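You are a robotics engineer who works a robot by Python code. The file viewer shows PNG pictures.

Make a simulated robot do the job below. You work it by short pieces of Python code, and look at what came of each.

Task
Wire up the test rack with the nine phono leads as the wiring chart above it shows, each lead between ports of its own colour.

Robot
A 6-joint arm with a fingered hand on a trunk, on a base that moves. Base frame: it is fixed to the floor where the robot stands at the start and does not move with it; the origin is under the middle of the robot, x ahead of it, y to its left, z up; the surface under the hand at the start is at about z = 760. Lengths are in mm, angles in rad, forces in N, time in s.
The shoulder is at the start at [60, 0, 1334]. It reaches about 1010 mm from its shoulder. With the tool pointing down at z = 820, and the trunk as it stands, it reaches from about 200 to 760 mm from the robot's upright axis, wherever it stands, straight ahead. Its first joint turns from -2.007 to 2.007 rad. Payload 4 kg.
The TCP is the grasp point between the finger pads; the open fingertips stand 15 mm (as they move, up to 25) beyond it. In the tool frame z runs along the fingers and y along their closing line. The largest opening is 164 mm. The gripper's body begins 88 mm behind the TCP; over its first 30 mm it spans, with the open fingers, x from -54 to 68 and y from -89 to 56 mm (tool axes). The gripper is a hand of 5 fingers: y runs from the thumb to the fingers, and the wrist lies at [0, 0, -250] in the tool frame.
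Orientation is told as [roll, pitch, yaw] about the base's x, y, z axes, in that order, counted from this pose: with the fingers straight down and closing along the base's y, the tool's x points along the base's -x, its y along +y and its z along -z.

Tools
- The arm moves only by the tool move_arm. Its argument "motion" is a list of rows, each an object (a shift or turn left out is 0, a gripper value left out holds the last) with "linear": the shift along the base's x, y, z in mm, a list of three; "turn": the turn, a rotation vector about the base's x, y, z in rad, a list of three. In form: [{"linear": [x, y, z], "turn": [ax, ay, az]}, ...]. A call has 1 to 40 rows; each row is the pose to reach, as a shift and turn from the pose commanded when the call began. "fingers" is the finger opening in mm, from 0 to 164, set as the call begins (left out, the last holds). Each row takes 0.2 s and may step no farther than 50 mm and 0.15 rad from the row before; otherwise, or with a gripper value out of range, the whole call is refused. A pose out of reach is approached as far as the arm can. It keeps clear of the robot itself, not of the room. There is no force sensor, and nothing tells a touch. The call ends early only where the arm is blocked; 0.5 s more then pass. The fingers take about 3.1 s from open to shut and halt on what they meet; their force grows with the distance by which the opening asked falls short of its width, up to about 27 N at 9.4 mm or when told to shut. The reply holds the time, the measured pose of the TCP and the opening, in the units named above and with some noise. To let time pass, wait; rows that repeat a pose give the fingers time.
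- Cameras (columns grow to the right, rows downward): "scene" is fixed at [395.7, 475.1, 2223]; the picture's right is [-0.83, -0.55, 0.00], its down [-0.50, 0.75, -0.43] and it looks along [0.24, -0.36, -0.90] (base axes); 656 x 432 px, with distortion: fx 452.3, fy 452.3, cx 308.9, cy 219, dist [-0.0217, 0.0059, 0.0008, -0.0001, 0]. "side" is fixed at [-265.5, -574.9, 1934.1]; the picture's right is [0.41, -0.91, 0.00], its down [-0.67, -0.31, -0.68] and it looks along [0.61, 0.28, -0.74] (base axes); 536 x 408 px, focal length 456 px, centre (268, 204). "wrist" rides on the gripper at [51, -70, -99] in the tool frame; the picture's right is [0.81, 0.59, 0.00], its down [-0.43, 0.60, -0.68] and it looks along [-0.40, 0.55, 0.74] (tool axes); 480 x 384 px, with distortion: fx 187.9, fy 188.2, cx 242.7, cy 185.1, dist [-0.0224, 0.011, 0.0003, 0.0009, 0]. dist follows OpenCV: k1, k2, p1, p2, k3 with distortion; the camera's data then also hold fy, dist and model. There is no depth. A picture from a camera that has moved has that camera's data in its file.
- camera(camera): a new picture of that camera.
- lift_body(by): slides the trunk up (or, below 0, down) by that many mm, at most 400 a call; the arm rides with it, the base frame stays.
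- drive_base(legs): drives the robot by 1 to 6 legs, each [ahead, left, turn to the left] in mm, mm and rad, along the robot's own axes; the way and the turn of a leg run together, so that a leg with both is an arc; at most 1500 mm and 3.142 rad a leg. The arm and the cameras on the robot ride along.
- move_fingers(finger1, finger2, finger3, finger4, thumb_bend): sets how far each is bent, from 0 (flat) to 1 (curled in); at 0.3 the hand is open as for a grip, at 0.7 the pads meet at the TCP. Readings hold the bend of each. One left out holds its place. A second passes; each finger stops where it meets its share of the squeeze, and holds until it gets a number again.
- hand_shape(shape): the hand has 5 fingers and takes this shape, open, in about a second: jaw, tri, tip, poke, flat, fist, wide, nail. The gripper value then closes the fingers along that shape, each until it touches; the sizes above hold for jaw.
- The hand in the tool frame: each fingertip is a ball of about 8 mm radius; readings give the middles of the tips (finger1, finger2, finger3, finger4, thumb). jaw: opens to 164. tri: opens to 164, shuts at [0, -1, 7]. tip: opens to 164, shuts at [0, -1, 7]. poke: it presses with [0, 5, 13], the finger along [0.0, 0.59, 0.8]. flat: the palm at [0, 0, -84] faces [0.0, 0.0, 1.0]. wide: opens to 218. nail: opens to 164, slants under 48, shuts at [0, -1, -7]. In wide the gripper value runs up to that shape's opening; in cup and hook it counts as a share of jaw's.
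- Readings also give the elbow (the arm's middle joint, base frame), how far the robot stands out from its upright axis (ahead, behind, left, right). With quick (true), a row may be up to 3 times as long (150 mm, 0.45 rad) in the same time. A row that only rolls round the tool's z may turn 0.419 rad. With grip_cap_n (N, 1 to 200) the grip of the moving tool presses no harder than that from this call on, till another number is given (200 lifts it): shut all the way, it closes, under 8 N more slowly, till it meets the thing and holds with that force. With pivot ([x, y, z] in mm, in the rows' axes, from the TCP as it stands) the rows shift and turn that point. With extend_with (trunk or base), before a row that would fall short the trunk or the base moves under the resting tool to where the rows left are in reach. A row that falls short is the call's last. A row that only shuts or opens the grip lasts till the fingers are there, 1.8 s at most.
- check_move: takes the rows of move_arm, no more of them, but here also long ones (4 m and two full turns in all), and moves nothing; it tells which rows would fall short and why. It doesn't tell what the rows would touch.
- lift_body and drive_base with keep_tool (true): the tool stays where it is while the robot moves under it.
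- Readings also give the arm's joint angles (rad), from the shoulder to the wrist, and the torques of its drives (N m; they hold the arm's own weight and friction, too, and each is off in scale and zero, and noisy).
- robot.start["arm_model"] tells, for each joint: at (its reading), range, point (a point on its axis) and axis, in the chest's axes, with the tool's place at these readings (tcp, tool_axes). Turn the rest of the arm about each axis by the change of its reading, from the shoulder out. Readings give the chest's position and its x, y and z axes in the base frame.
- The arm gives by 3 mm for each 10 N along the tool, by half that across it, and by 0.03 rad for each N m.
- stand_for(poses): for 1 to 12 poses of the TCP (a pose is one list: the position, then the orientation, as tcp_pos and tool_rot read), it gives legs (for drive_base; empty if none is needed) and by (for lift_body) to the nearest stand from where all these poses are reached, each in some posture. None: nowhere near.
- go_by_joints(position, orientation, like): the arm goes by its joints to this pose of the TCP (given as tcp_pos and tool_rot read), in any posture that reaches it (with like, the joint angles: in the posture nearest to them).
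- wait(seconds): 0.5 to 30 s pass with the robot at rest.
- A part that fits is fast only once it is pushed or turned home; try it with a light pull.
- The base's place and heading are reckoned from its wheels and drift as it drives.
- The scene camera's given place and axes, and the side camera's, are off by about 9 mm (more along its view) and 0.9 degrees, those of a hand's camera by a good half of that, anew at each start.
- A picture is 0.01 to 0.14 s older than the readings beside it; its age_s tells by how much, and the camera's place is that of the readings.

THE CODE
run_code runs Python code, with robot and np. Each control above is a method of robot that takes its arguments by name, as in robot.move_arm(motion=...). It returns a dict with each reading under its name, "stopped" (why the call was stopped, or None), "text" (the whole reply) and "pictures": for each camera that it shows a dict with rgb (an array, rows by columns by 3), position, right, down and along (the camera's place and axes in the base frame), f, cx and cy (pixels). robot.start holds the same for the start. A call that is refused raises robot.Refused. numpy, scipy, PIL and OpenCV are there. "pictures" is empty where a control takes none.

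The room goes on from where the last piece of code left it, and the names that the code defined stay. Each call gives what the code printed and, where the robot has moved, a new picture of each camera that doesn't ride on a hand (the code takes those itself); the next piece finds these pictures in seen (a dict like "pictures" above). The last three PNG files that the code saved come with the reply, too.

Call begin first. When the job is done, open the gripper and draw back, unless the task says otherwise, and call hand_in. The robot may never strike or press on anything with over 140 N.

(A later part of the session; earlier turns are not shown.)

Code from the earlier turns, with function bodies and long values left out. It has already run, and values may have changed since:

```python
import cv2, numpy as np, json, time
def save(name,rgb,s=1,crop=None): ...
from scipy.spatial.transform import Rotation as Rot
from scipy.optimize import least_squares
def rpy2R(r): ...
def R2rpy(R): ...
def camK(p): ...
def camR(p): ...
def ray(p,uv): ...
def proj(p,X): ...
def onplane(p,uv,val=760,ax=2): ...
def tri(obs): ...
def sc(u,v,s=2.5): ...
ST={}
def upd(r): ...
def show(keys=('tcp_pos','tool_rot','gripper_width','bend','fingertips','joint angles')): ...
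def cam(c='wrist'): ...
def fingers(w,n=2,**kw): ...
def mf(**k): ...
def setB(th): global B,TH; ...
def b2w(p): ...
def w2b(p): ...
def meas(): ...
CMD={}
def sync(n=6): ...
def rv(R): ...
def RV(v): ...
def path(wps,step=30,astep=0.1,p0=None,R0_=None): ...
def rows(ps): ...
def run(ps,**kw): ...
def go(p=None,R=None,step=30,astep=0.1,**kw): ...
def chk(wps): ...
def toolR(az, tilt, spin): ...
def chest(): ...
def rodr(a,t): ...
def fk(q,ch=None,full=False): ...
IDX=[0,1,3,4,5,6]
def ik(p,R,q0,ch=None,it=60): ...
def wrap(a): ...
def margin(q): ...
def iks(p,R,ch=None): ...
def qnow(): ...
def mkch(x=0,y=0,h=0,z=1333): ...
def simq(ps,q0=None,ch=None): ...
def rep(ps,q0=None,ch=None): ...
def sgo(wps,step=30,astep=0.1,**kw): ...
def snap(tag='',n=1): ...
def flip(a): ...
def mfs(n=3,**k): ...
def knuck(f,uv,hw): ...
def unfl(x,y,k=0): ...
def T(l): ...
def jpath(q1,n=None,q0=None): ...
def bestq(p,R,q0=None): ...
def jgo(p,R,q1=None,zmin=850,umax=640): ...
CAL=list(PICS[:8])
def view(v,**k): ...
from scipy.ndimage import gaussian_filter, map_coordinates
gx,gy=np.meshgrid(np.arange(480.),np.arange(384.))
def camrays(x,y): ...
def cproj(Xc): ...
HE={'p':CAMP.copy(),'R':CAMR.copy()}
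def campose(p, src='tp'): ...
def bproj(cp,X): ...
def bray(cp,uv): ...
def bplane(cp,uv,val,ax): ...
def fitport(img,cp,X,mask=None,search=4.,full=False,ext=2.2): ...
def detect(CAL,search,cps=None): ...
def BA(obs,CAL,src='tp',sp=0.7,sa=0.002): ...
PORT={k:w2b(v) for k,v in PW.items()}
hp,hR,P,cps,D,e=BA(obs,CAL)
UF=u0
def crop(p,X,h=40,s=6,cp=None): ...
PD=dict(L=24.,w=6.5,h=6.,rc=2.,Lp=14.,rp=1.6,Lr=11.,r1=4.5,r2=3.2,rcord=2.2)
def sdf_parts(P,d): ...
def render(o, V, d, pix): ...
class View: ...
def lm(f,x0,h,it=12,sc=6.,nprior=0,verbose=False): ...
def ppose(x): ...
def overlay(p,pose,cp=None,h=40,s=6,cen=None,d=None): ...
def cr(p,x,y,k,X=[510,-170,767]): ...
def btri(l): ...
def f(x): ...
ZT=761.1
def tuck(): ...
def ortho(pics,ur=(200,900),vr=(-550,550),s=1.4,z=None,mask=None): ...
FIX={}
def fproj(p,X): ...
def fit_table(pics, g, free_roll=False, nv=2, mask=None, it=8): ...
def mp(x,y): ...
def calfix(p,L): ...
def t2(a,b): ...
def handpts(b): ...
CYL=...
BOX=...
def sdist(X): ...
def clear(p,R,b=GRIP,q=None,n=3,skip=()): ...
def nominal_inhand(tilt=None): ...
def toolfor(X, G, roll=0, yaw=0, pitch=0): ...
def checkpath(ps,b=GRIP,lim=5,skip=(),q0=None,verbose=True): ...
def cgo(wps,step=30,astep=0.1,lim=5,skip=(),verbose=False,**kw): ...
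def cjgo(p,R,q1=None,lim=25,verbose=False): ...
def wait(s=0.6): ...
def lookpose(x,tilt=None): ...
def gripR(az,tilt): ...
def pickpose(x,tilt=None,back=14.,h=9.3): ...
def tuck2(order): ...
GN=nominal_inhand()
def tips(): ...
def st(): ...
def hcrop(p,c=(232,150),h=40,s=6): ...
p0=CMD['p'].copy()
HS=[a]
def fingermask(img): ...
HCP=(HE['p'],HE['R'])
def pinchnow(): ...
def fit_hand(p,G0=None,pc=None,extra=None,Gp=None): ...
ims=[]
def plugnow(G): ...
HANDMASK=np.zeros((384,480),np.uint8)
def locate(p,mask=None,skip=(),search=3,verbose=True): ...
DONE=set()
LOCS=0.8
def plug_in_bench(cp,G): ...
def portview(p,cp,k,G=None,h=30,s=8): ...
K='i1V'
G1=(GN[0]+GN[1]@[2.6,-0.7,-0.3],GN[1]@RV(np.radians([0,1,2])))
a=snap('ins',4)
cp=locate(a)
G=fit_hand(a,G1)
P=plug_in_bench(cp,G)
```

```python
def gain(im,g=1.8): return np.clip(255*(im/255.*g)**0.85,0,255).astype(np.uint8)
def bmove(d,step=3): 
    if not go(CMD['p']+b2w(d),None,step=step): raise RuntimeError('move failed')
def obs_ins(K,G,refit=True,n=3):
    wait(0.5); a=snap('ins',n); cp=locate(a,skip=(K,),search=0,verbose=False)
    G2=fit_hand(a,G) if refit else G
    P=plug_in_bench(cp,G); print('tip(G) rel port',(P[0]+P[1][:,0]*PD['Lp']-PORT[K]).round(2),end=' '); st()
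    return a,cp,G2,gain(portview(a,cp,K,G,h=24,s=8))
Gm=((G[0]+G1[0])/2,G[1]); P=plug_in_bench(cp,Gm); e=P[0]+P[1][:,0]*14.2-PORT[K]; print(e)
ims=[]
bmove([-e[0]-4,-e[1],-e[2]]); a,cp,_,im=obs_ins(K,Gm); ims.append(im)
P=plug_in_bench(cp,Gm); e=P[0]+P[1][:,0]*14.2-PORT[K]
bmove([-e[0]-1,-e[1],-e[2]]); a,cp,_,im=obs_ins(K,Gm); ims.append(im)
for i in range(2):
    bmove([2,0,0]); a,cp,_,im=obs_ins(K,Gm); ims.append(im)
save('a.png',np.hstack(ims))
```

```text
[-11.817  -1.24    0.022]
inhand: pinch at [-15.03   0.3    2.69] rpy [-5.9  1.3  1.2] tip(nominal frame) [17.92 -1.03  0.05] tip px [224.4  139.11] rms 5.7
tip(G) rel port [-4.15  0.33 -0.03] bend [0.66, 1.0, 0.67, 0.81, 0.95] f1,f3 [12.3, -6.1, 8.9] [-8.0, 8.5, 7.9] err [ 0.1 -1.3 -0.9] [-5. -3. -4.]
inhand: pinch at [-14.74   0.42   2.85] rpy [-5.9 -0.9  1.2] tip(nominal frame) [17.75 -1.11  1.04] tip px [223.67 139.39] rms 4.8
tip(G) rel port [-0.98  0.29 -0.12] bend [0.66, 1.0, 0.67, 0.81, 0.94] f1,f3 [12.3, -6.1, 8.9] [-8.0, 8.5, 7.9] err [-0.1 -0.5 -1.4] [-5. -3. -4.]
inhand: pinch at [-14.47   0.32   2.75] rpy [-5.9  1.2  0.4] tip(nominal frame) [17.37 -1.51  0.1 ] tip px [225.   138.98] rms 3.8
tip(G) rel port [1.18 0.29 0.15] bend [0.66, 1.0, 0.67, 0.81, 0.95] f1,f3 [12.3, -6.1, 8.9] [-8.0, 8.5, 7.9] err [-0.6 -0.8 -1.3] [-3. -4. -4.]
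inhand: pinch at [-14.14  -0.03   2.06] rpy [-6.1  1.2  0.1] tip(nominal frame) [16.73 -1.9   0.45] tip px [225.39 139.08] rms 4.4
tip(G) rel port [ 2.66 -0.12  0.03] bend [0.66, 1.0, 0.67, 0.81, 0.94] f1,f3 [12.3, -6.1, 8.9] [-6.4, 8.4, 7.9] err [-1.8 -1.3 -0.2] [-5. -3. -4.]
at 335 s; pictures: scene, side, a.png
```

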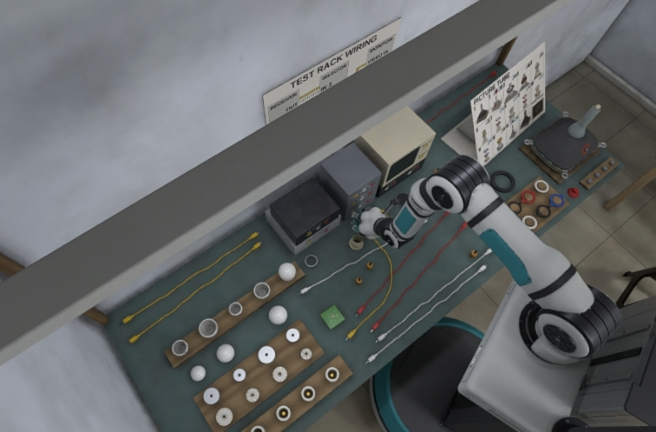

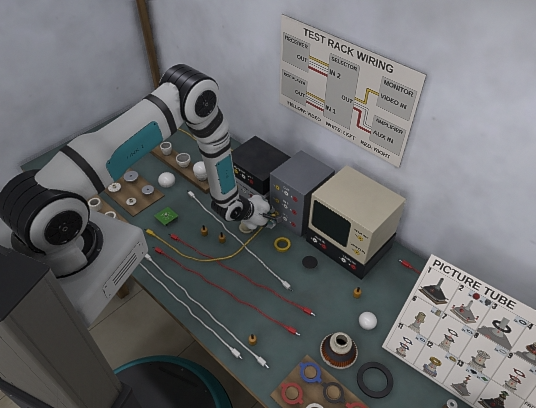

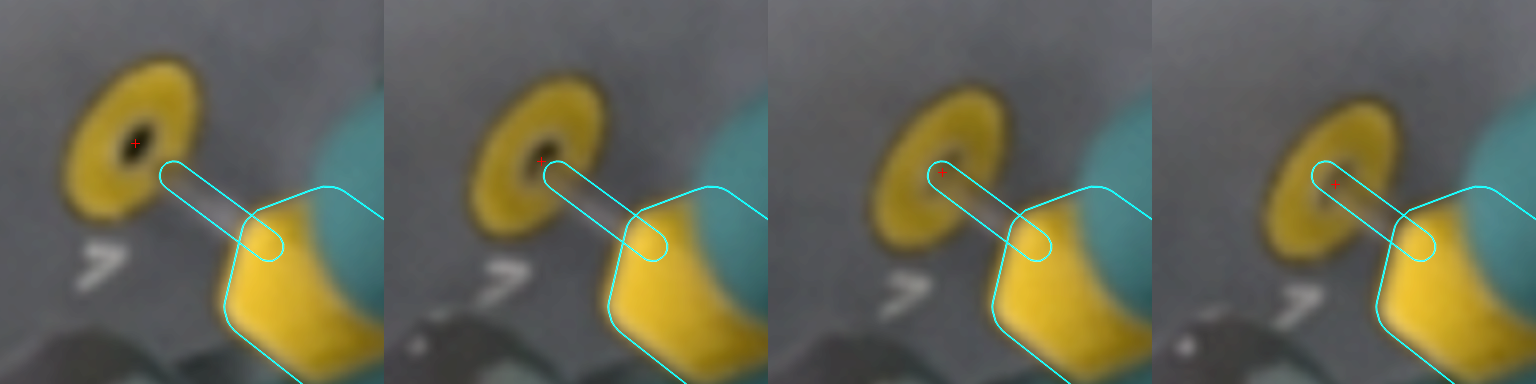

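```python
ims=[]
for i in range(4):
    bmove([2,0,0]); a,cp,_,im=obs_ins(K,Gm); ims.append(im); print(ST['joint torques'])
save('a.png',np.hstack(ims))
```

```text
inhand: pinch at [-13.61  -0.02   1.56] rpy [-6.9  4.4 -1.9] tip(nominal frame) [15.96 -2.7  -0.83] tip px [227.54 138.4 ] rms 4.9
tip(G) rel port [ 4.17 -0.31  0.26] bend [0.66, 1.0, 0.67, 0.81, 0.96] f1,f3 [12.3, -5.4, 9.3] [-6.4, 8.4, 7.9] err [-1.8 -2.2 -0.2] [-5. -3. -4.]
[-0.38, -24.86, 1.28, -4.46, 0.01, -1.23, -0.02]
inhand: pinch at [-13.73  -0.11   1.54] rpy [-6.3  4.8 -2.6] tip(nominal frame) [15.52 -3.1  -0.96] tip px [228.2  138.22] rms 5.0
tip(G) rel port [ 5.6   0.16 -0.39] bend [0.66, 1.0, 0.67, 0.81, 0.94] f1,f3 [12.9, -5.0, 8.5] [-6.4, 8.4, 7.9] err [-2.4 -0.8  0.3] [-2. -0. -1.]
[-0.11, -24.75, 1.34, -5.5, -0.01, -1.36, -0.07]
inhand: pinch at [-13.87   0.05   2.4 ] rpy [-5.5  2.3 -1.3] tip(nominal frame) [15.49 -1.87 -1.25] tip px [228.05 139.58] rms 5.0
tip(G) rel port [ 7.05  0.3  -0.85] bend [0.66, 1.0, 0.67, 0.81, 0.96] f1,f3 [12.9, -5.0, 8.5] [-6.9, 10.3, 8.4] err [-3.4 -1.4 -0.7] [-2.  2. -2.]
[-0.18, -25.54, 0.8, -6.13, -0.08, -1.54, -0.04]
inhand: pinch at [-13.99   0.02   1.9 ] rpy [-6.4  7.  -1. ] tip(nominal frame) [15.29 -1.79 -3.01] tip px [229.78 139.36] rms 5.7
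tip(G) rel port [ 9.5   0.57 -0.76] bend [0.66, 1.0, 0.67, 0.81, 0.95] f1,f3 [12.9, -5.0, 8.5] [-6.9, 10.3, 8.4] err [-2.5 -2.1 -1. ] [-3.  1. -3.]
[-0.74, -25.27, 1.25, -5.47, -0.01, -1.46, -0.02]
at 339 s; pictures: scene, side, a.png
```

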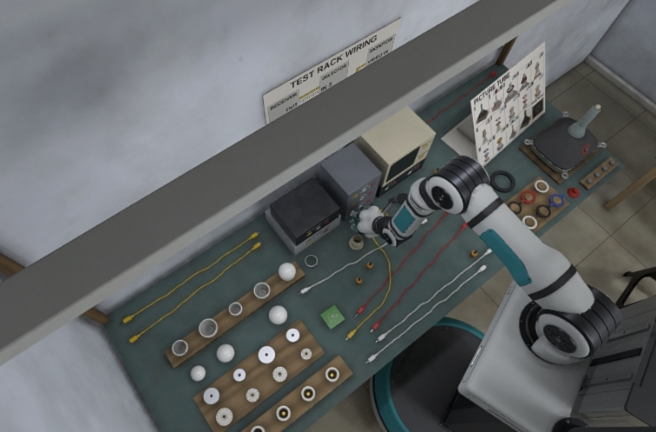

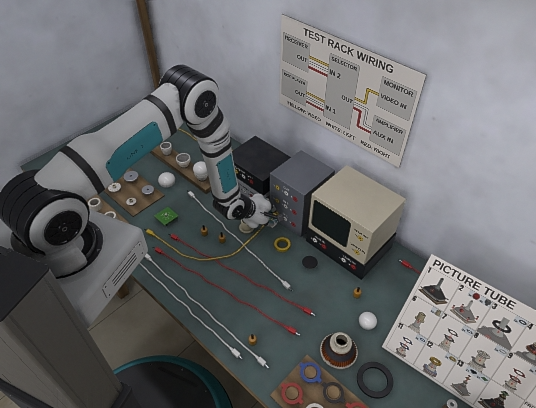

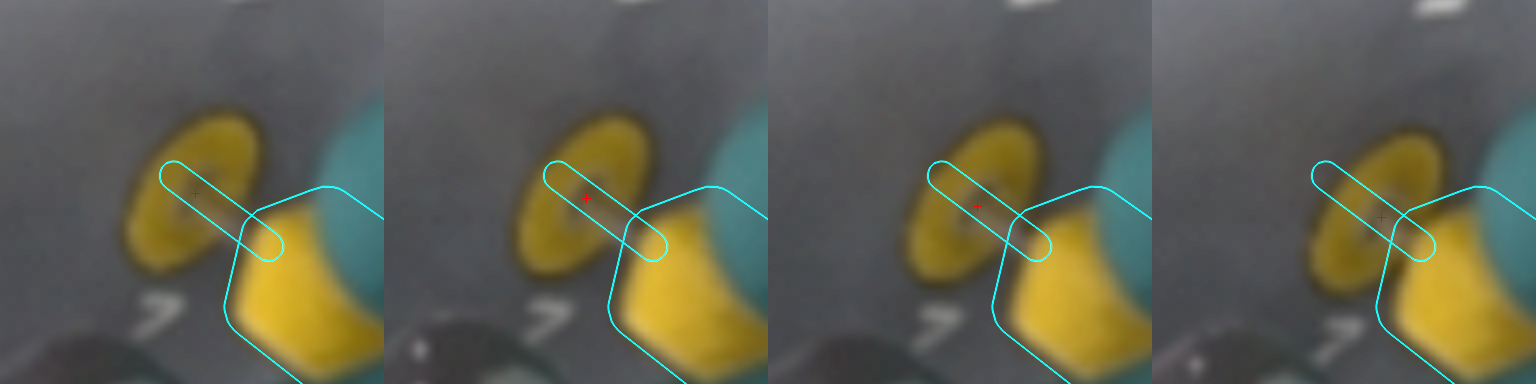

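```python
ims=[]
for i in range(4):
    bmove([2.2,0,0]); a,cp,G,im=obs_ins(K,Gm); ims.append(im); print(ST['joint torques'], plug_in_bench(cp,G)[0]-PORT[K])
save('a.png',np.hstack(ims))
```

```text
inhand: pinch at [-15.88   0.4    3.24] rpy [-11.    1.2   0.3] tip(nominal frame) [17.09 -2.16  0.04] tip px [225.53 138.42] rms 6.0
tip(G) rel port [13.84  0.6   0.17] bend [0.68, 1.0, 0.69, 0.81, 0.96] f1,f3 [11.1, -5.1, 7.1] [-5.3, 8.9, 6.9] err [-0.3 -0.8 -1.4] [-2. -3. -2.]
[-0.39, -23.25, 0.97, -3.32, 0.01, -0.78, -0.05] [-0.685 -1.103  0.686]
inhand: pinch at [-15.99   0.35   2.71] rpy [-9.3  2.5 -1.9] tip(nominal frame) [16.98 -3.59  0.35] tip px [225.83 136.95] rms 5.6
tip(G) rel port [15.15  0.28 -0.07] bend [0.68, 1.0, 0.69, 0.82, 0.94] f1,f3 [11.1, -5.1, 7.1] [-4.8, 8.0, 6.1] err [-0.9 -1.1 -1.1] [-3. -2. -2.]
[-0.62, -24.67, 0.91, -4.95, -0.01, -1.25, -0.02] [ 0.496 -2.287  1.071]
no ports
inhand: pinch at [-17.08   0.25   2.87] rpy [-5.3  0.1 -2.7] tip(nominal frame) [17.06 -3.28  0.75] tip px [225.28 137.33] rms 5.3
tip(G) rel port [17.15  0.43 -0.65] bend [0.68, 1.0, 0.69, 0.81, 0.96] f1,f3 [11.1, -3.5, 7.2] [-4.0, 8.9, 5.4] err [-2.2 -0.8 -1.5] [-4. -1. -4.]
[-0.52, -26.38, 0.83, -6.55, -0.01, -1.58, -0.08] [ 2.583 -1.659  0.303]
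inhand: pinch at [-16.72   0.24   2.92] rpy [-3.7 -0.4 -2. ] tip(nominal frame) [16.32 -3.16  0.51] tip px [226.13 137.95] rms 4.3
tip(G) rel port [18.65  0.61 -0.68] bend [0.68, 1.0, 0.69, 0.82, 0.95] f1,f3 [12.4, -2.9, 7.3] [-4.0, 8.9, 5.4] err [-1.9 -1.2 -0.5] [-4.  2. -4.]
[-0.13, -26.5, 1.05, -7.01, -0.06, -1.71, 0.05] [ 3.353 -1.494 -0.081]
at 344 s; pictures: scene, side, a.png
```

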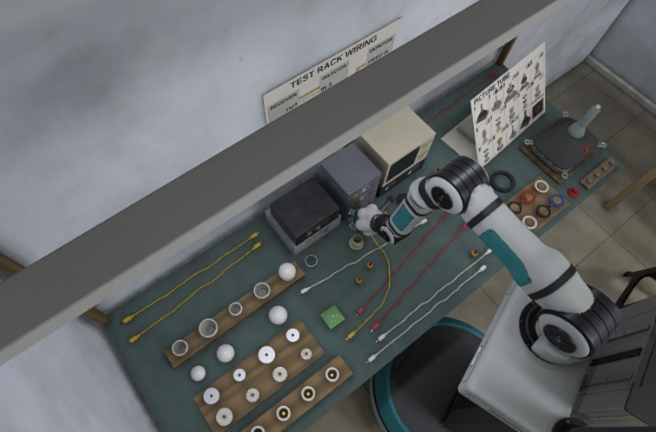

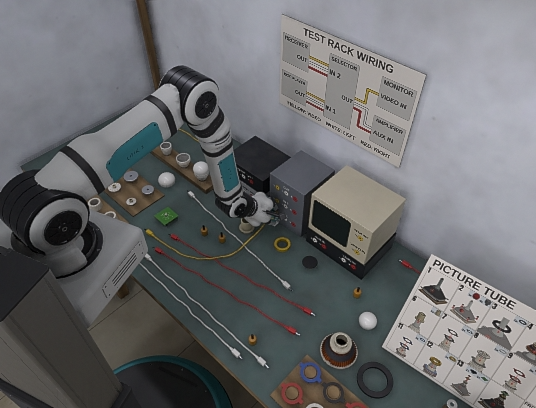

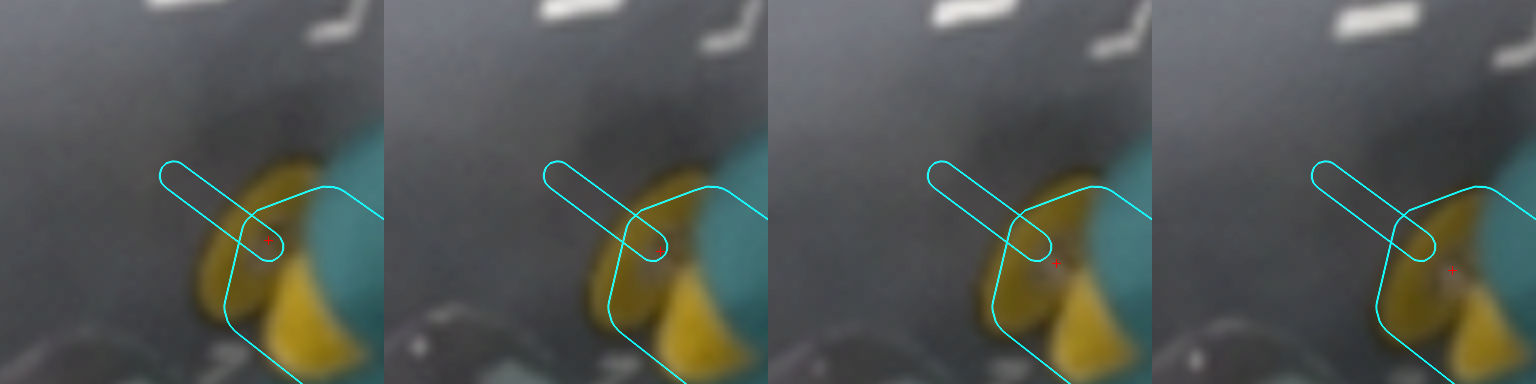

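```python
bmove([-2.5,0,0]); wait(.5); st()
mf(finger1=.63,finger3=.63); st()
PINS=CMD['p'].copy();RINS=CMD['R'].copy()
ims=[];VW=[]
for d in ([-14,0,10],[-35,0,25],[-60,0,30]):
    go(PINS+b2w(d),None,step=6); wait(.5); a=snap('after',4); cp=locate(a,skip=(K,)); VW.append((a,cp))
    ims.append(gain(overlay(a,(PORT[K],np.eye(3)),cp,h=35,s=8),1.4))
save('a.png',np.hstack(ims))
```

```text
bend [0.68, 1.0, 0.69, 0.82, 0.94] f1,f3 [12.4, -2.9, 7.3] [-4.8, 8.1, 5.5] err [-0.2 -1.  -0.4] [-3. -1. -2.]
bend [0.63, 1.0, 0.63, 0.82, 0.94] f1,f3 [21.6, -6.4, 6.5] [-12.7, 18.0, 6.9] err [ 0.3 -1.  -0.3] [-1. -2. -2.]
loc [ 0.3  -0.63  0.82] [-2.7  1.1  4.2] [('i1L', 0.19), ('i2V', 0.06), ('i2L', 0.2), ('oV', 0.06)]
loc [ 0.38 -0.4  -0.48] [-3.1 -0.1 -2.5] [('i1L', 0.04), ('i1R', 0.16), ('i2V', 0.09), ('i2L', 0.38), ('oV', 0.71), ('oL', 0.42)]
loc [ 0.46 -0.29 -0.46] [-3.3  0.2 -2.8] [('i1L', 0.02), ('i1R', 0.13), ('i2V', 0.12), ('i2L', 0.32), ('oV', 0.48), ('oL', 0.4)]
at 351 s; pictures: scene, side, a.png
```

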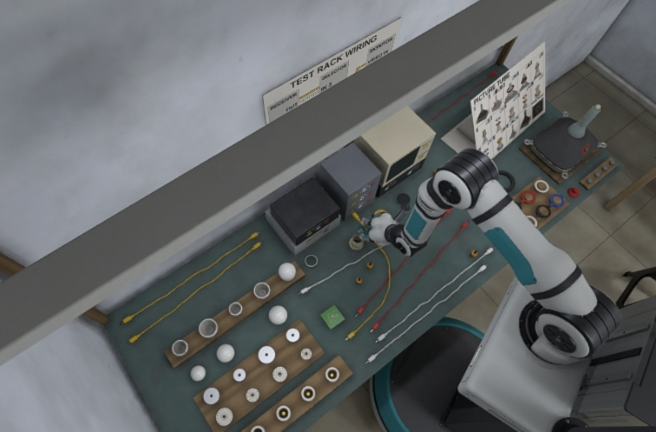

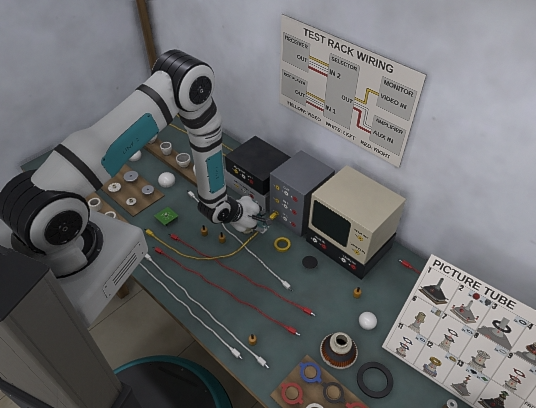

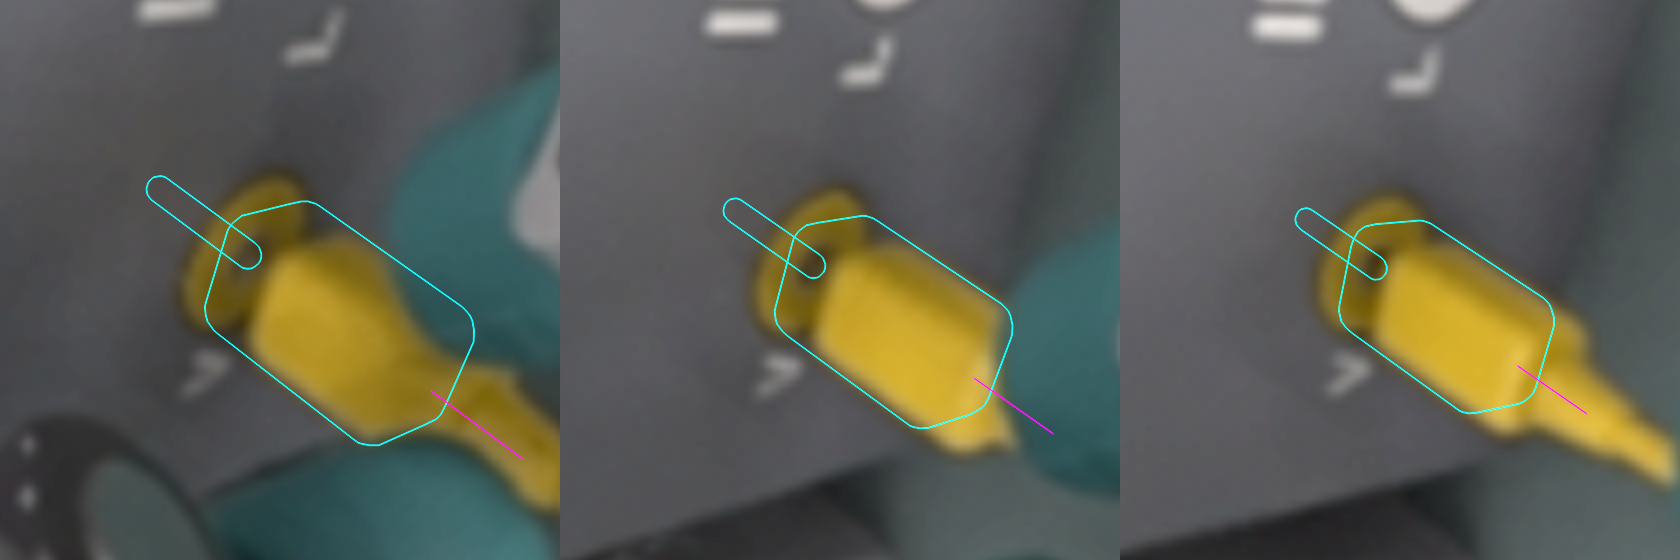

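```python
def gapfit(VW,K,g0=4.,roll=0.,mask=None,free=False):
    x=np.array([-g0,np.radians(roll),0,0])
    def mk(x): return PORT[K]+[x[0],0,0],Rot.from_euler('xyz',[x[1],x[2],x[3]]).as_matrix()
    for pad in (6,3):
        Vs=[]
        for a,cp in VW:
            m=(HANDMASK if mask is None else mask).copy(); th=np.linspace(0,2*np.pi,24)
            m|=fingermask(a['rgb'])*(gy<170)*(gx<256)
            cv2.fillPoly(m,[np.round(bproj(cp,PORT[K]+np.c_[0*th,np.cos(th),np.sin(th)]*11)).astype(np.int32)],1)
            Vs.append(View(a['rgb'],cp,mk(x),m,pad=pad))
        x,rms,H=lm(lambda x:np.r_[np.concatenate([v.res(mk(x),PD).ravel() for v in Vs]),x[2:]/0.03*12],x,[.3,.04,.015,.015],nprior=2,it=8)
    print('gap %.2f roll %.1f pitch %.1f yaw %.1f rms %.1f'%(-x[0],*np.degrees(x[1:]),rms)); return mk(x)
Pg=gapfit(VW[2:],K,6)
PC=np.array([2.3,2.6,8.0])
def pinchpose(X,R): return b2w(X)-R@PC,R
off=np.array([0.4,1.2,0.5])
cgo([pinchpose(PORT[K]+[-41,0,14]+off,RINS)],step=8,lim=0); cgo([pinchpose(PORT[K]+[-39,0,1]+off,RINS)],step=5,lim=0); wait(.5)
mf(finger1=.68,finger3=.68); st(); mf(finger1=.73,finger3=.73); st()
a=snap('push',3); cp=locate(a,skip=(K,),search=0); 
def pinch_in_bench(cp): return plug_in_bench(cp,(pinchnow(),np.eye(3)))[0]
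print(pinch_in_bench(cp)-PORT[K])
save('a.png',np.hstack([gain(overlay(VW[2][0],Pg,VW[2][1],h=35,s=8),1.4),gain(overlay(a,Pg,cp,h=35,s=8),1.4)]))
```

```text
gap 5.45 roll 3.1 pitch -1.5 yaw -0.2 rms 3.0
bend [0.68, 1.0, 0.68, 0.82, 0.94] f1,f3 [11.8, -4.0, 7.5] [-8.2, 10.4, 6.0] err [-0.3 -1.  -0.4] [-1. -2. -2.]
bend [0.71, 1.0, 0.72, 0.82, 0.96] f1,f3 [5.5, -3.0, 5.3] [-3.0, 3.8, 3.6] err [-0.6 -0.9 -0.4] [-3. -1. -2.]
loc [-0.28 -0.77  1.01] [-2.   1.5  3.2] [('i1L', 0.06), ('i2V', 0.13), ('i2L', 0.11)]
[-39.782  -0.578   6.481]
at 356 s; pictures: scene, side, a.png
```

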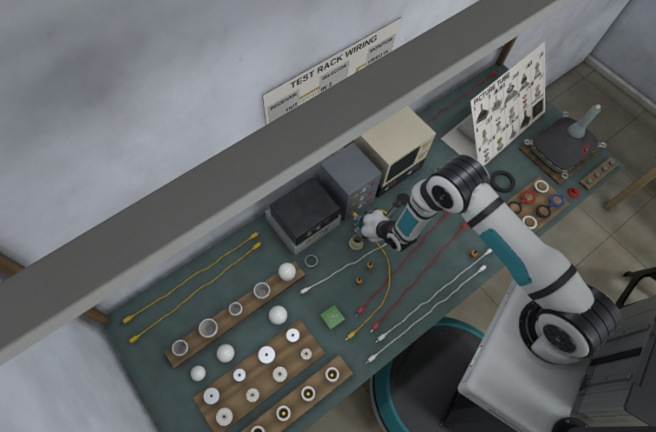

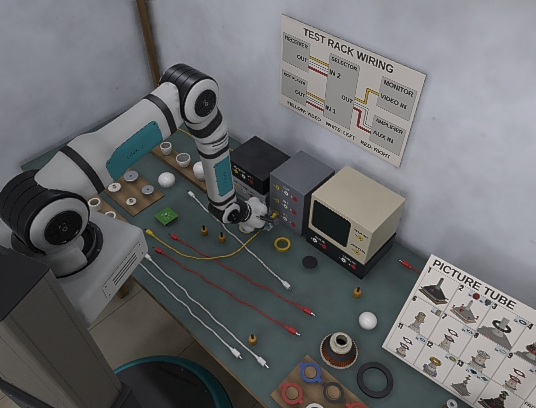

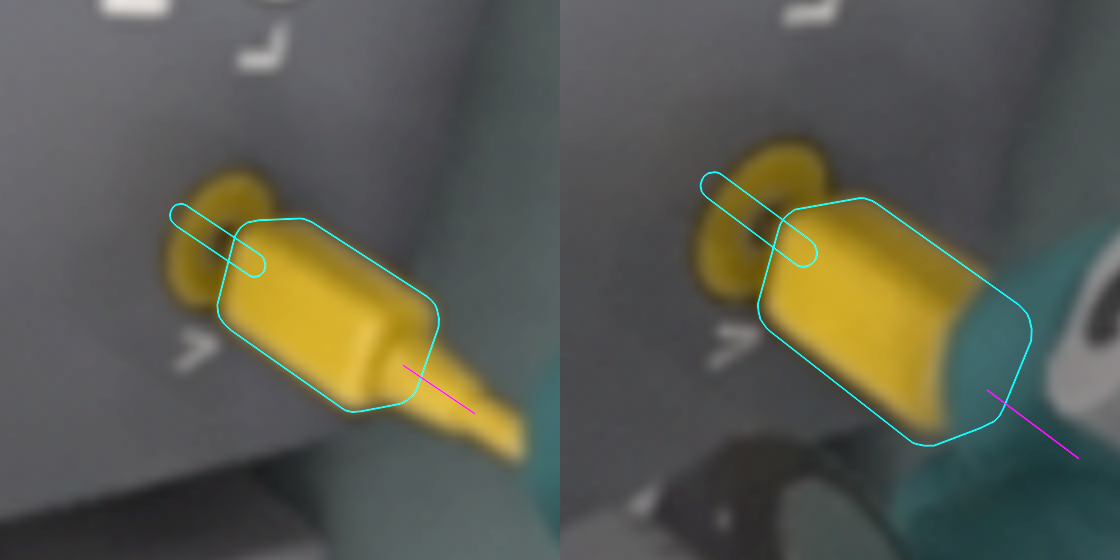

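```python
mf(finger1=.66,finger3=.66); bmove([-1,0,-3]); mf(finger1=.70,finger3=.70); st()
a=snap('push',3); cp=locate(a,skip=(K,),search=0,verbose=False); print(pinch_in_bench(cp)-PORT[K])
ims=[]
for i in range(4):
    bmove([3,0,0]); wait(.5); a=snap('push',3); cp=locate(a,skip=(K,),search=0,verbose=False); print(pinch_in_bench(cp)-PORT[K],ST['joint torques']); st()
    ims.append(gain(overlay(a,Pg,cp,h=28,s=8),1.4))
save('a.png',np.hstack(ims))
```

```text
bend [0.69, 1.0, 0.69, 0.82, 0.96] f1,f3 [8.0, -2.6, 7.8] [-5.2, 7.4, 7.4] err [-1.4 -1.1 -1.1] [-2. -2. -2.]
[-41.114   0.68   -1.17 ]
[-39.25    0.355  -2.328] [-0.51, -25.35, 0.87, -5.9, -0.04, -1.58, -0.1]
bend [0.69, 1.0, 0.69, 0.82, 0.96] f1,f3 [9.3, -2.2, 6.6] [-3.7, 7.7, 7.4] err [-2.   0.1 -0.7] [-2.  2. -2.]
[-38.086   0.152  -2.68 ] [-0.65, -25.66, 1.06, -7.39, -0.05, -1.83, -0.03]
bend [0.69, 1.0, 0.69, 0.82, 0.96] f1,f3 [9.3, -2.2, 6.6] [-3.7, 7.7, 7.4] err [-4.3 -1.9 -1.1] [-4.  4. -2.]
[-34.805   0.661  -3.717] [-0.67, -26.45, 0.89, -7.24, -0.1, -1.85, -0.04]
bend [0.68, 1.0, 0.68, 0.82, 0.94] f1,f3 [9.3, -2.2, 6.6] [-3.5, 9.5, 8.0] err [-4.2 -1.  -2.3] [-4.  4. -2.]
[-29.515   1.998  -0.618] [-0.74, -27.96, 1.04, -8.96, -0.22, -2.63, -0.12]
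bend [0.7, 1.0, 0.69, 0.82, 0.97] f1,f3 [5.3, -4.9, 7.5] [-8.9, 5.5, 7.1] err [-6.  -0.9 -1.4] [-3.  5. -3.]
at 363 s; pictures: scene, side, a.png
```

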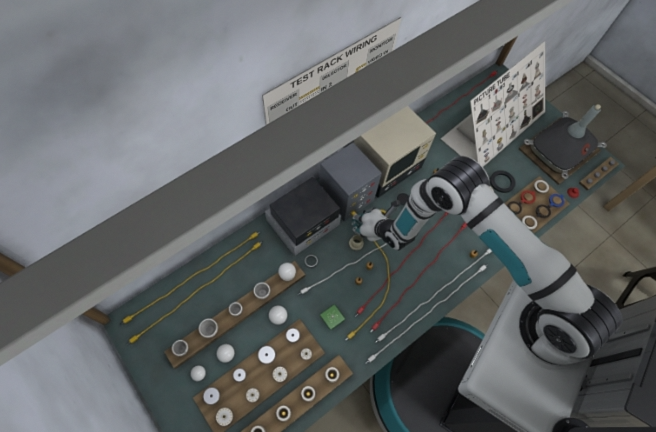

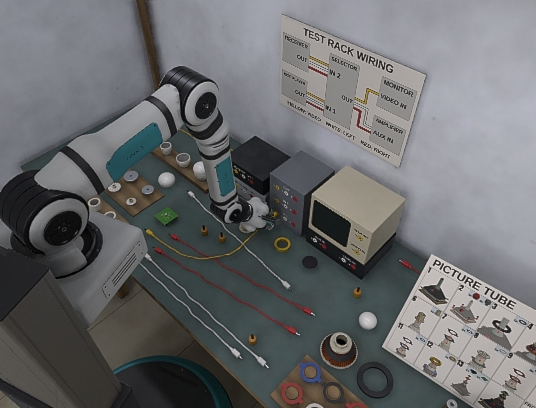

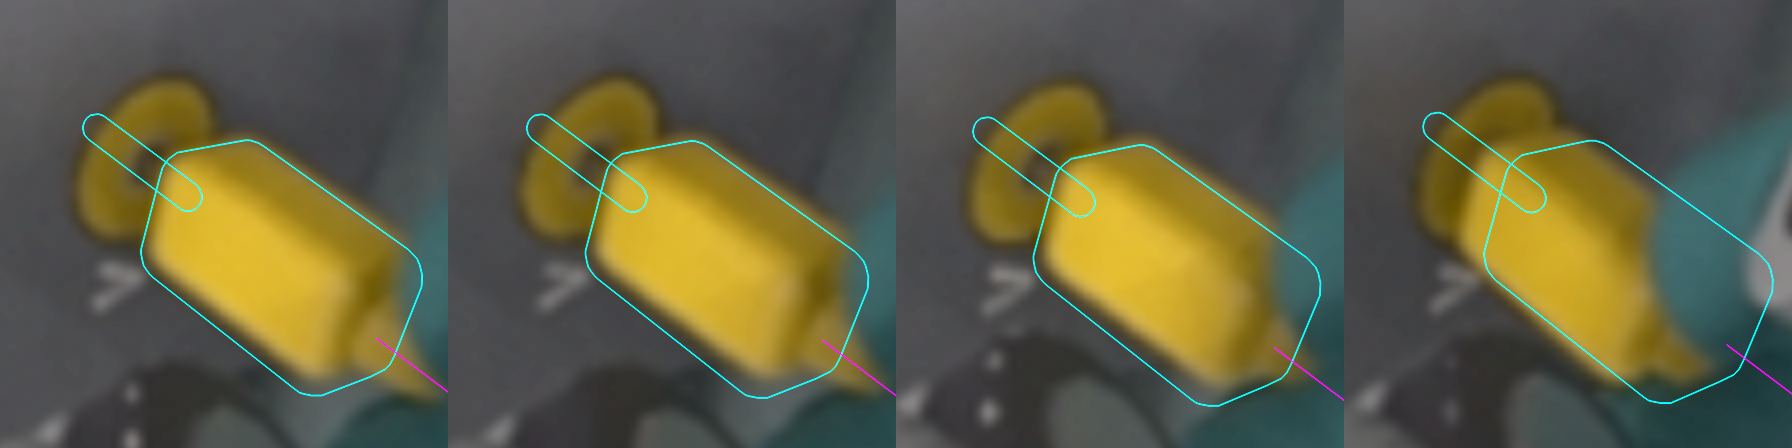

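```python
bmove([2,0,1]); wait(.5); a=snap('push',3); cp=locate(a,skip=(K,),search=0,verbose=False); print(pinch_in_bench(cp)-PORT[K],ST['joint torques']); st()
ims=[gain(overlay(a,(PORT[K],np.eye(3)),cp,h=35,s=8),1.4)]
bmove([-7,0,1]); mf(finger1=.63,finger3=.63); st()
VW=[]
for d in ([-60,0,30],):
    go(PINS+b2w(d),None,step=8); wait(.5); a=snap('after',4); cp=locate(a,skip=(K,)); VW.append((a,cp))
    ims.append(gain(overlay(a,(PORT[K],np.eye(3)),cp,h=35,s=8),1.4))
Pg=gapfit(VW,K,1); ims.append(gain(overlay(a,Pg,cp,h=35,s=8),1.4))
save('a.png',np.hstack(ims))
```

```text
[-27.188   0.969   0.155] [-0.48, -28.81, 0.97, -9.44, -0.11, -2.82, -0.05]
bend [0.7, 1.0, 0.69, 0.82, 0.96] f1,f3 [5.4, -6.5, 7.4] [-8.0, 5.4, 7.2] err [-6.5 -2.  -3.7] [-2.  7. -2.]
bend [0.63, 1.0, 0.63, 0.82, 0.94] f1,f3 [20.7, -6.4, 7.0] [-13.8, 18.4, 6.5] err [ 0.7 -0.8 -0.1] [-2. -2. -3.]
loc [-0.36 -0.32  0.25] [-3.8  0.4 -3.7] [('i1L', 0.02), ('i1R', 0.14), ('i2V', 0.16), ('i2L', 0.39), ('oV', 0.65), ('oL', 0.43)]
gap -0.60 roll 4.1 pitch -4.2 yaw -0.2 rms 3.1
at 369 s; pictures: scene, side, a.png
```

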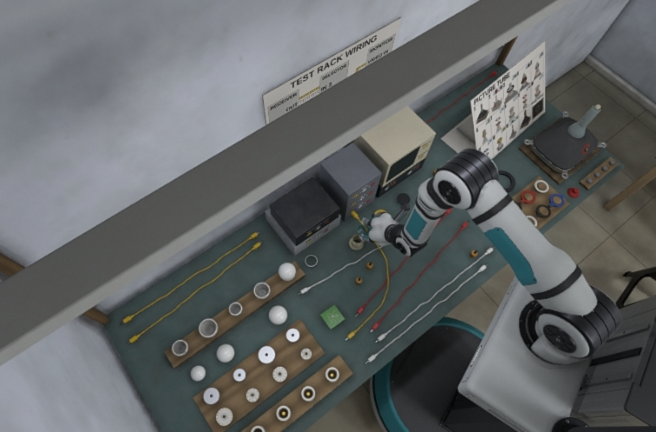

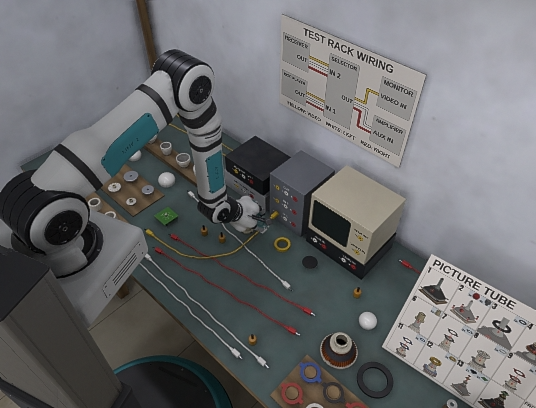

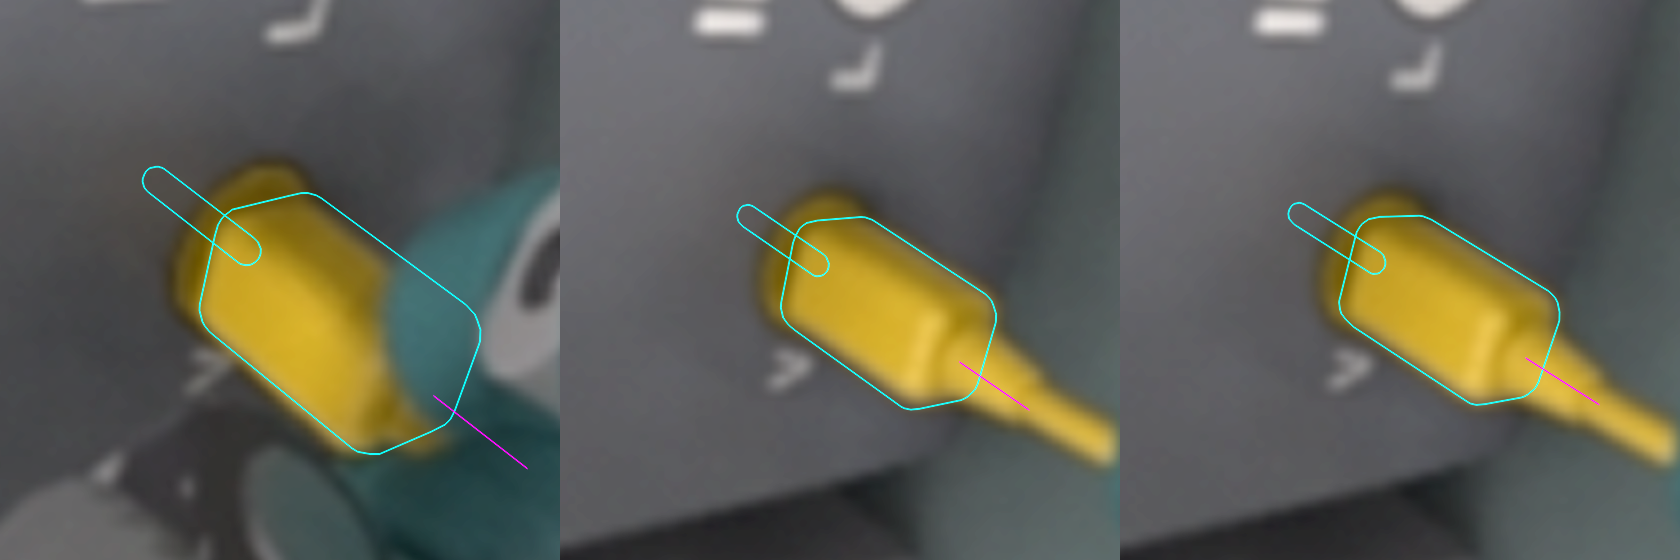

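```python
DONE.add('i1V')
cgo([(PINS+b2w([-90,0,120]),None)])
cjgo(b2w([520,20,950]),toolR(0,0,200))
upd(robot.hand_shape(shape='jaw')); wait(3); fingers(50,12); show()
KV=[]
for v in [([520,100,880],0,0,126),([490,180,880],0,0,200),([500,100,880],0,0,70)]:
    cjgo(b2w(v[0]),toolR(*v[1:]),lim=20); wait(); KV.append(snap('knob',3))
save('a.png',np.hstack([p['rgb'][:260,60:420] for p in KV]),1.8)
```

```text
tcp_pos [497.1, -149.5, 948.8]; tool_rot [0.002, 0.001, 0.021]; gripper_width 49.4; bend [0.58, 0.58, 0.58, 0.58, 0.58]; fingertips [[32.0, -10.0, 7.2], [19.2, 27.0, 6.8], [-19.4, 26.1, 7.4], [-31.3, -9.5, 7.4], [-0.2, -33.3, 5.9]]; joint angles [0.332, 0.768, 0.0, 1.988, 0.005, 0.386, -1.929];
at 394 s; pictures: scene, side, a.png
```

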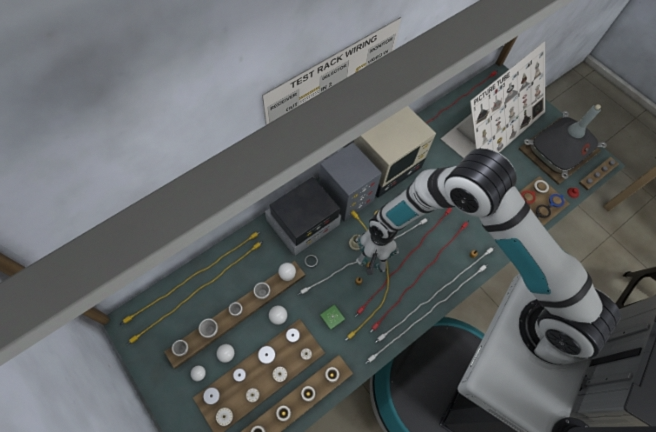

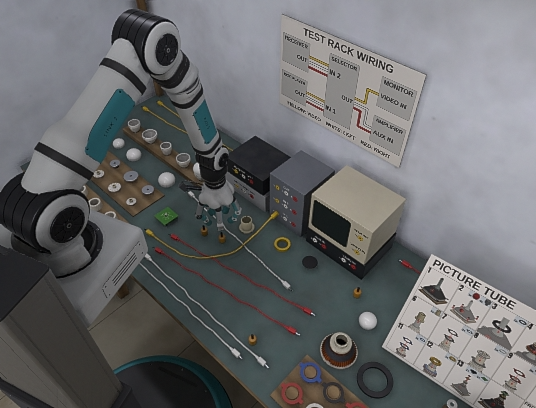

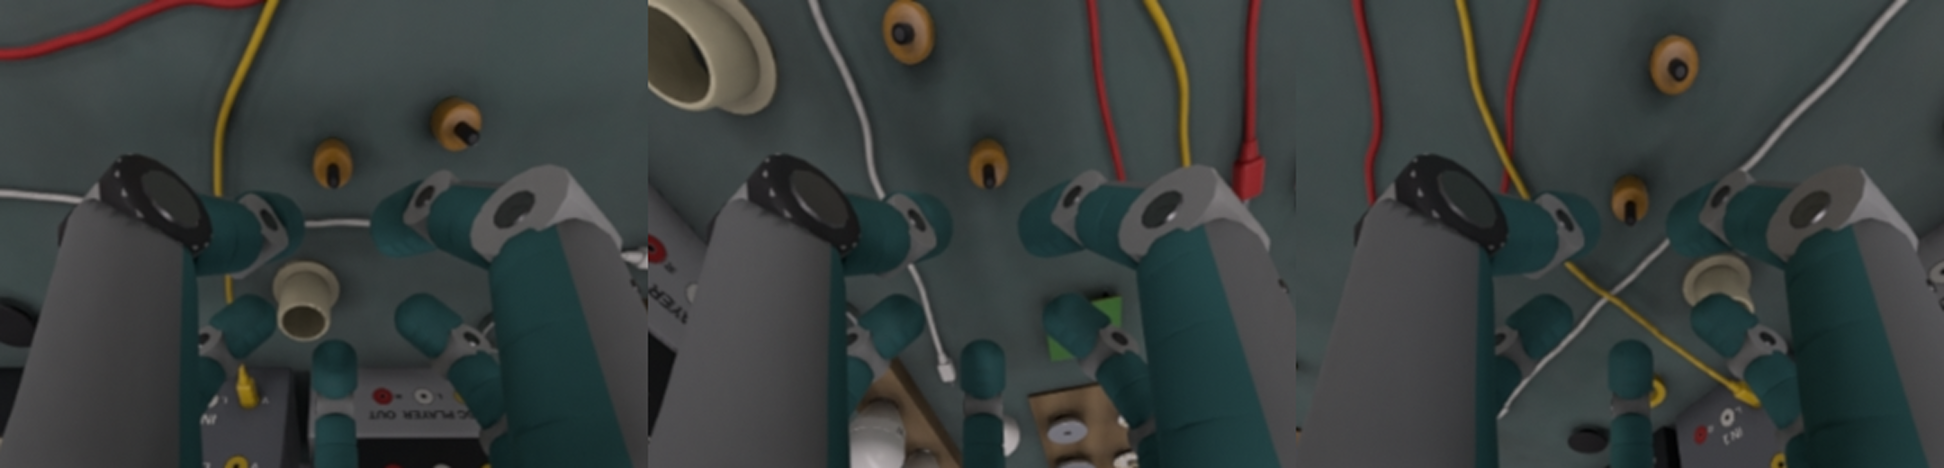

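```python
def kk(i,x,y): return (campose(KV[i]),np.array([(x-648*i+.5)/1.8-.5+60,(y+.5)/1.8-.5]))
K1=btri([kk(0,333,182),kk(1,903,33),kk(2,1630,218)]);K2=btri([kk(0,471,138),kk(1,989,182),kk(2,1679,70)]);print(K1,K2)
del CYL['knob1'],CYL['knob2']
# fingers at azimuths so that the other knob lies between two fingers
RK=toolR(0,0,126+0)
for sp in (90,110,126,150,170):
    Rr=toolR(0,0,sp); d=(b2w(K2-K1)@Rr); print(sp,np.degrees(np.arctan2(d[1],d[0])), [np.round(q[IDX],2).tolist() for q in iks(b2w([728,15,965+18]),Rr)[:1]],[np.round(q[IDX],2).tolist() for q in iks(b2w([728,15,965+70]),Rr)[:1]])
```

```text
[499.951  99.393 803.337] [481.123 162.472 802.208]
90 -16.61941030797961 [[0.34, 1.1, 1.15, 0.0, 0.89, -0.01]] [[0.34, 1.01, 1.18, 0.0, 0.95, -0.01]]
110 3.3805896920203917 [[0.34, 1.1, 1.15, 0.0, 0.89, -0.36]] [[0.34, 1.01, 1.18, 0.0, 0.95, -0.36]]
126 19.380589692020386 [[0.34, 1.1, 1.15, 0.0, 0.89, -0.64]] [[0.34, 1.01, 1.18, 0.0, 0.95, -0.64]]
150 43.3805896920204 [[0.34, 1.1, 1.15, 0.0, 0.89, -1.06]] [[0.34, 1.01, 1.18, 0.0, 0.95, -1.06]]
170 63.38058969202039 [[0.34, 1.1, 1.15, 0.0, 0.89, -1.41]] [[0.34, 1.01, 1.18, 0.0, 0.95, -1.41]]
at 394 s; pictures: none, as the robot has not moved
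```

```python
p=CAL[13];cp=cps[13]
zz=np.arange(945,980,.25);X=np.array([[[UF,v,z] for v in np.arange(-65,-45,2.)] for z in zz]);uv=bproj(cp,X)
g=map_coordinates(p['rgb'].astype(float).mean(2),[uv[...,1],uv[...,0]],order=1).mean(1); ZSEL=zz[np.argmax(np.abs(np.gradient(g)))];print(ZSEL)
OFF=np.array([0.4,1.0,0.5])
def grab_knob(Kx,z0,R=RK,w=34):
    fingers(w,6)
    p=b2w(np.r_[Kx[:2],z0+19]+OFF)
    cgo([(p+[0,0,70],R)],lim=15); cgo([(p,R)],step=10,lim=1); wait(.4)
    fingers(8,14,grip_cap_n=8); show(('gripper_width','bend','fingertips'))
    a=snap('k',2); cgo([(p+[0,0,60],R)],step=8,lim=1); wait(.4); b=snap('k',2); show(('gripper_width','bend','fingertips'))
    return np.hstack([hcrop(a,(243,170),60,4),hcrop(b,(243,170),60,4)])
save('a.png',grab_knob(K1,ZT))
```

```text
960.25
Traceback (most recent call last):
  File "code44", line 13, in <module>
    save('a.png',grab_knob(K1,ZT))
                 ~~~~~~~~~^^^^^^^
  File "code44", line 9, in grab_knob
    cgo([(p+[0,0,70],R)],lim=15); cgo([(p,R)],step=10,lim=1); wait(.4)
                                                              ~~~~^^^^
  File "code24", line 20, in wait
    def wait(s=0.6): upd(robot.wait(seconds=s))
                         ~~~~~~~~~~^^^^^^^^^^^
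Refused: 0.4 is not a number from 0.5 to 30
at 400 s; pictures: scene, side
```

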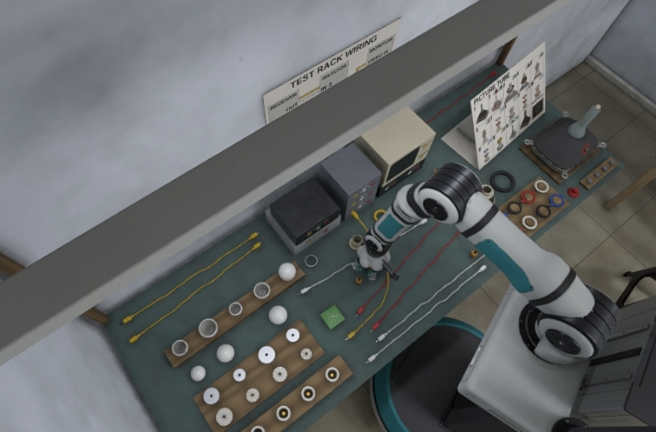

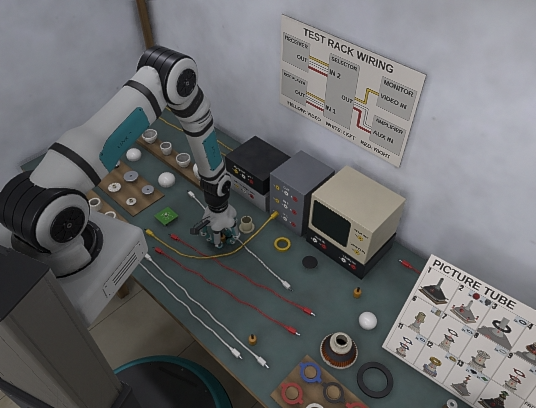

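```python
def wait(s=0.6): upd(robot.wait(seconds=max(s,0.5)))
a0=snap('k',2)
fingers(8,14,grip_cap_n=8); show(('gripper_width','bend','fingertips'))
a=snap('k',2); cgo([(CMD['p']+[0,0,60],None)],step=8,lim=1); wait(); b=snap('k',2); show(('gripper_width','bend','fingertips'))
save('a.png',np.hstack([gain(hcrop(x,(243,160),60,4),1.3) for x in (a0,a,b)]))
```

```text
gripper_width 14.8; bend [0.66, 0.66, 0.66, 0.66, 0.66]; fingertips [[13.3, -5.5, 7.0], [8.6, 12.7, 6.6], [-9.6, 13.3, 7.0], [-14.9, -4.5, 5.9], [0.2, -15.2, 5.9]]; 
gripper_width 14.8; bend [0.66, 0.66, 0.66, 0.66, 0.66]; fingertips [[13.3, -5.5, 7.0], [8.6, 12.7, 6.6], [-9.6, 13.3, 7.0], [-14.9, -4.5, 5.9], [0.2, -15.2, 5.9]];
at 406 s; pictures: scene, side, a.png
```

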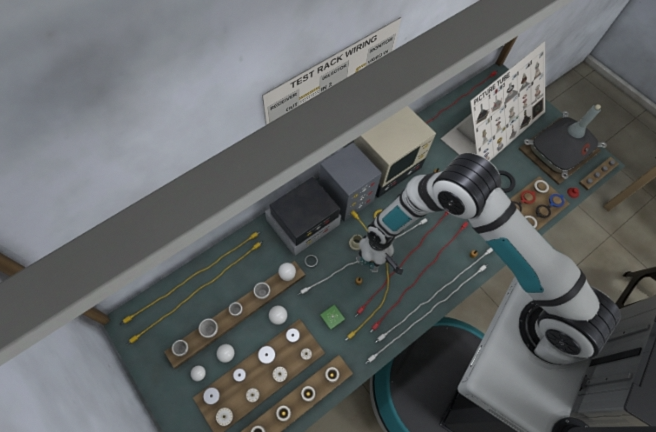

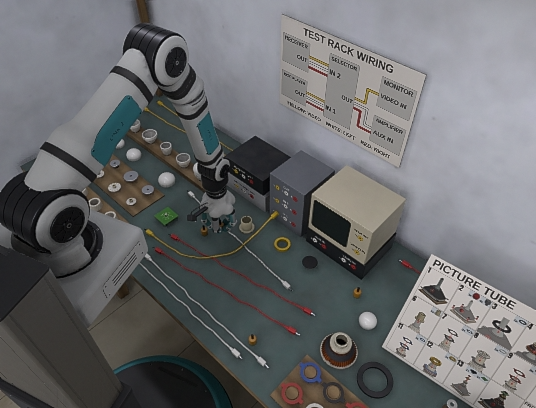

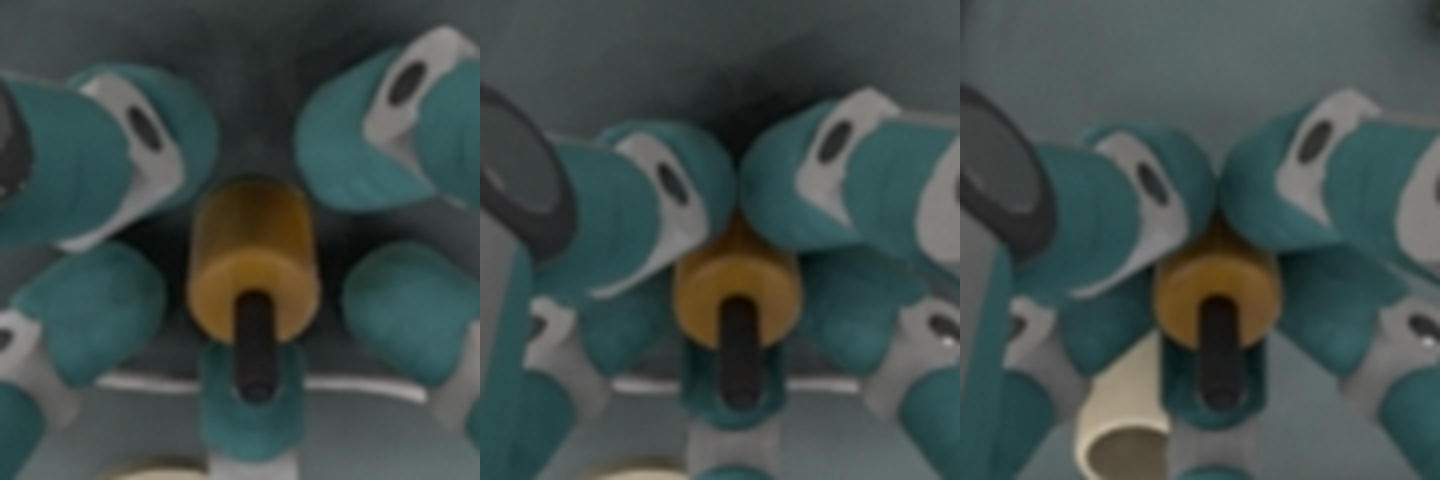

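```python
for z in (1400,1500,1600,1700,1800,1900):
    P=np.array([w2b(onplane(FIX['scene'],sc(*a),z)) for a in ((0,912),(600,535),(1400,10))]); u=P[:,0].mean()
    uv=proj(FIX['side'],b2w([[u,v,z] for v in range(-900,901,100)])); print(z,P[:,0].round(),'seen in side:',int(((uv[:,0]>0)&(uv[:,0]<536)&(uv[:,1]>0)&(uv[:,1]<408)).sum()))
ZSEL=961.0; BOX['sel']=(UF,860,-74,57,0,ZSEL)
def put_knob(uv,z0,R=RK,via=None,w=32):
    p=b2w(np.r_[uv,z0+19]+OFF)
    if via is not None: cgo([(b2w(v),R) for v in via],lim=15)
    cgo([(p+[0,0,50],R)],lim=10); cgo([(p+[0,0,6],R)],step=10,lim=1); cgo([(p+[0,0,-0.5],R)],step=3,lim=-1); wait(); print(w2b(np.array(ST['tcp_pos'])-CMD['p']))
    fingers(w,8); a=snap('k',2); cgo([(p+[0,0,60],R)],step=10,lim=-1); wait(); b=snap('k',2)
    return np.hstack([hcrop(a,(243,160),60,3),hcrop(b,(243,130),60,3)])
KS1=np.array([775.,-32]);KS2=KS1+(K2-K1)[:2]
i1=put_knob(KS1,ZSEL,via=[[520,90,1040]])
cgo([(b2w([520,130,1040]),RK)],lim=15)
i2=grab_knob(K2,ZT)
save('a.png',i1);save('b.png',i2)
```

```text
1400 [627. 620. 633.] seen in side: 10
1500 [577. 571. 582.] seen in side: 7
1600 [528. 523. 532.] seen in side: 4
1700 [478. 474. 482.] seen in side: 1
1800 [428. 425. 431.] seen in side: 0
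1900 [379. 376. 381.] seen in side: 0
[-1.482 -1.613  0.1  ]
gripper_width 20.1; bend [0.67, 0.67, 0.67, 0.67, 0.65]; fingertips [[15.5, -5.0, 5.4], [8.6, 12.4, 4.5], [-9.8, 11.9, 5.8], [-15.1, -4.7, 5.0], [-0.3, -15.9, 6.2]]; 
gripper_width 20.2; bend [0.67, 0.67, 0.67, 0.67, 0.65]; fingertips [[15.5, -5.0, 5.4], [9.5, 13.1, 5.1], [-9.8, 11.9, 5.8], [-15.1, -4.7, 5.0], [-0.3, -15.9, 6.2]];
at 434 s; pictures: scene, side, a.png, b.png
```

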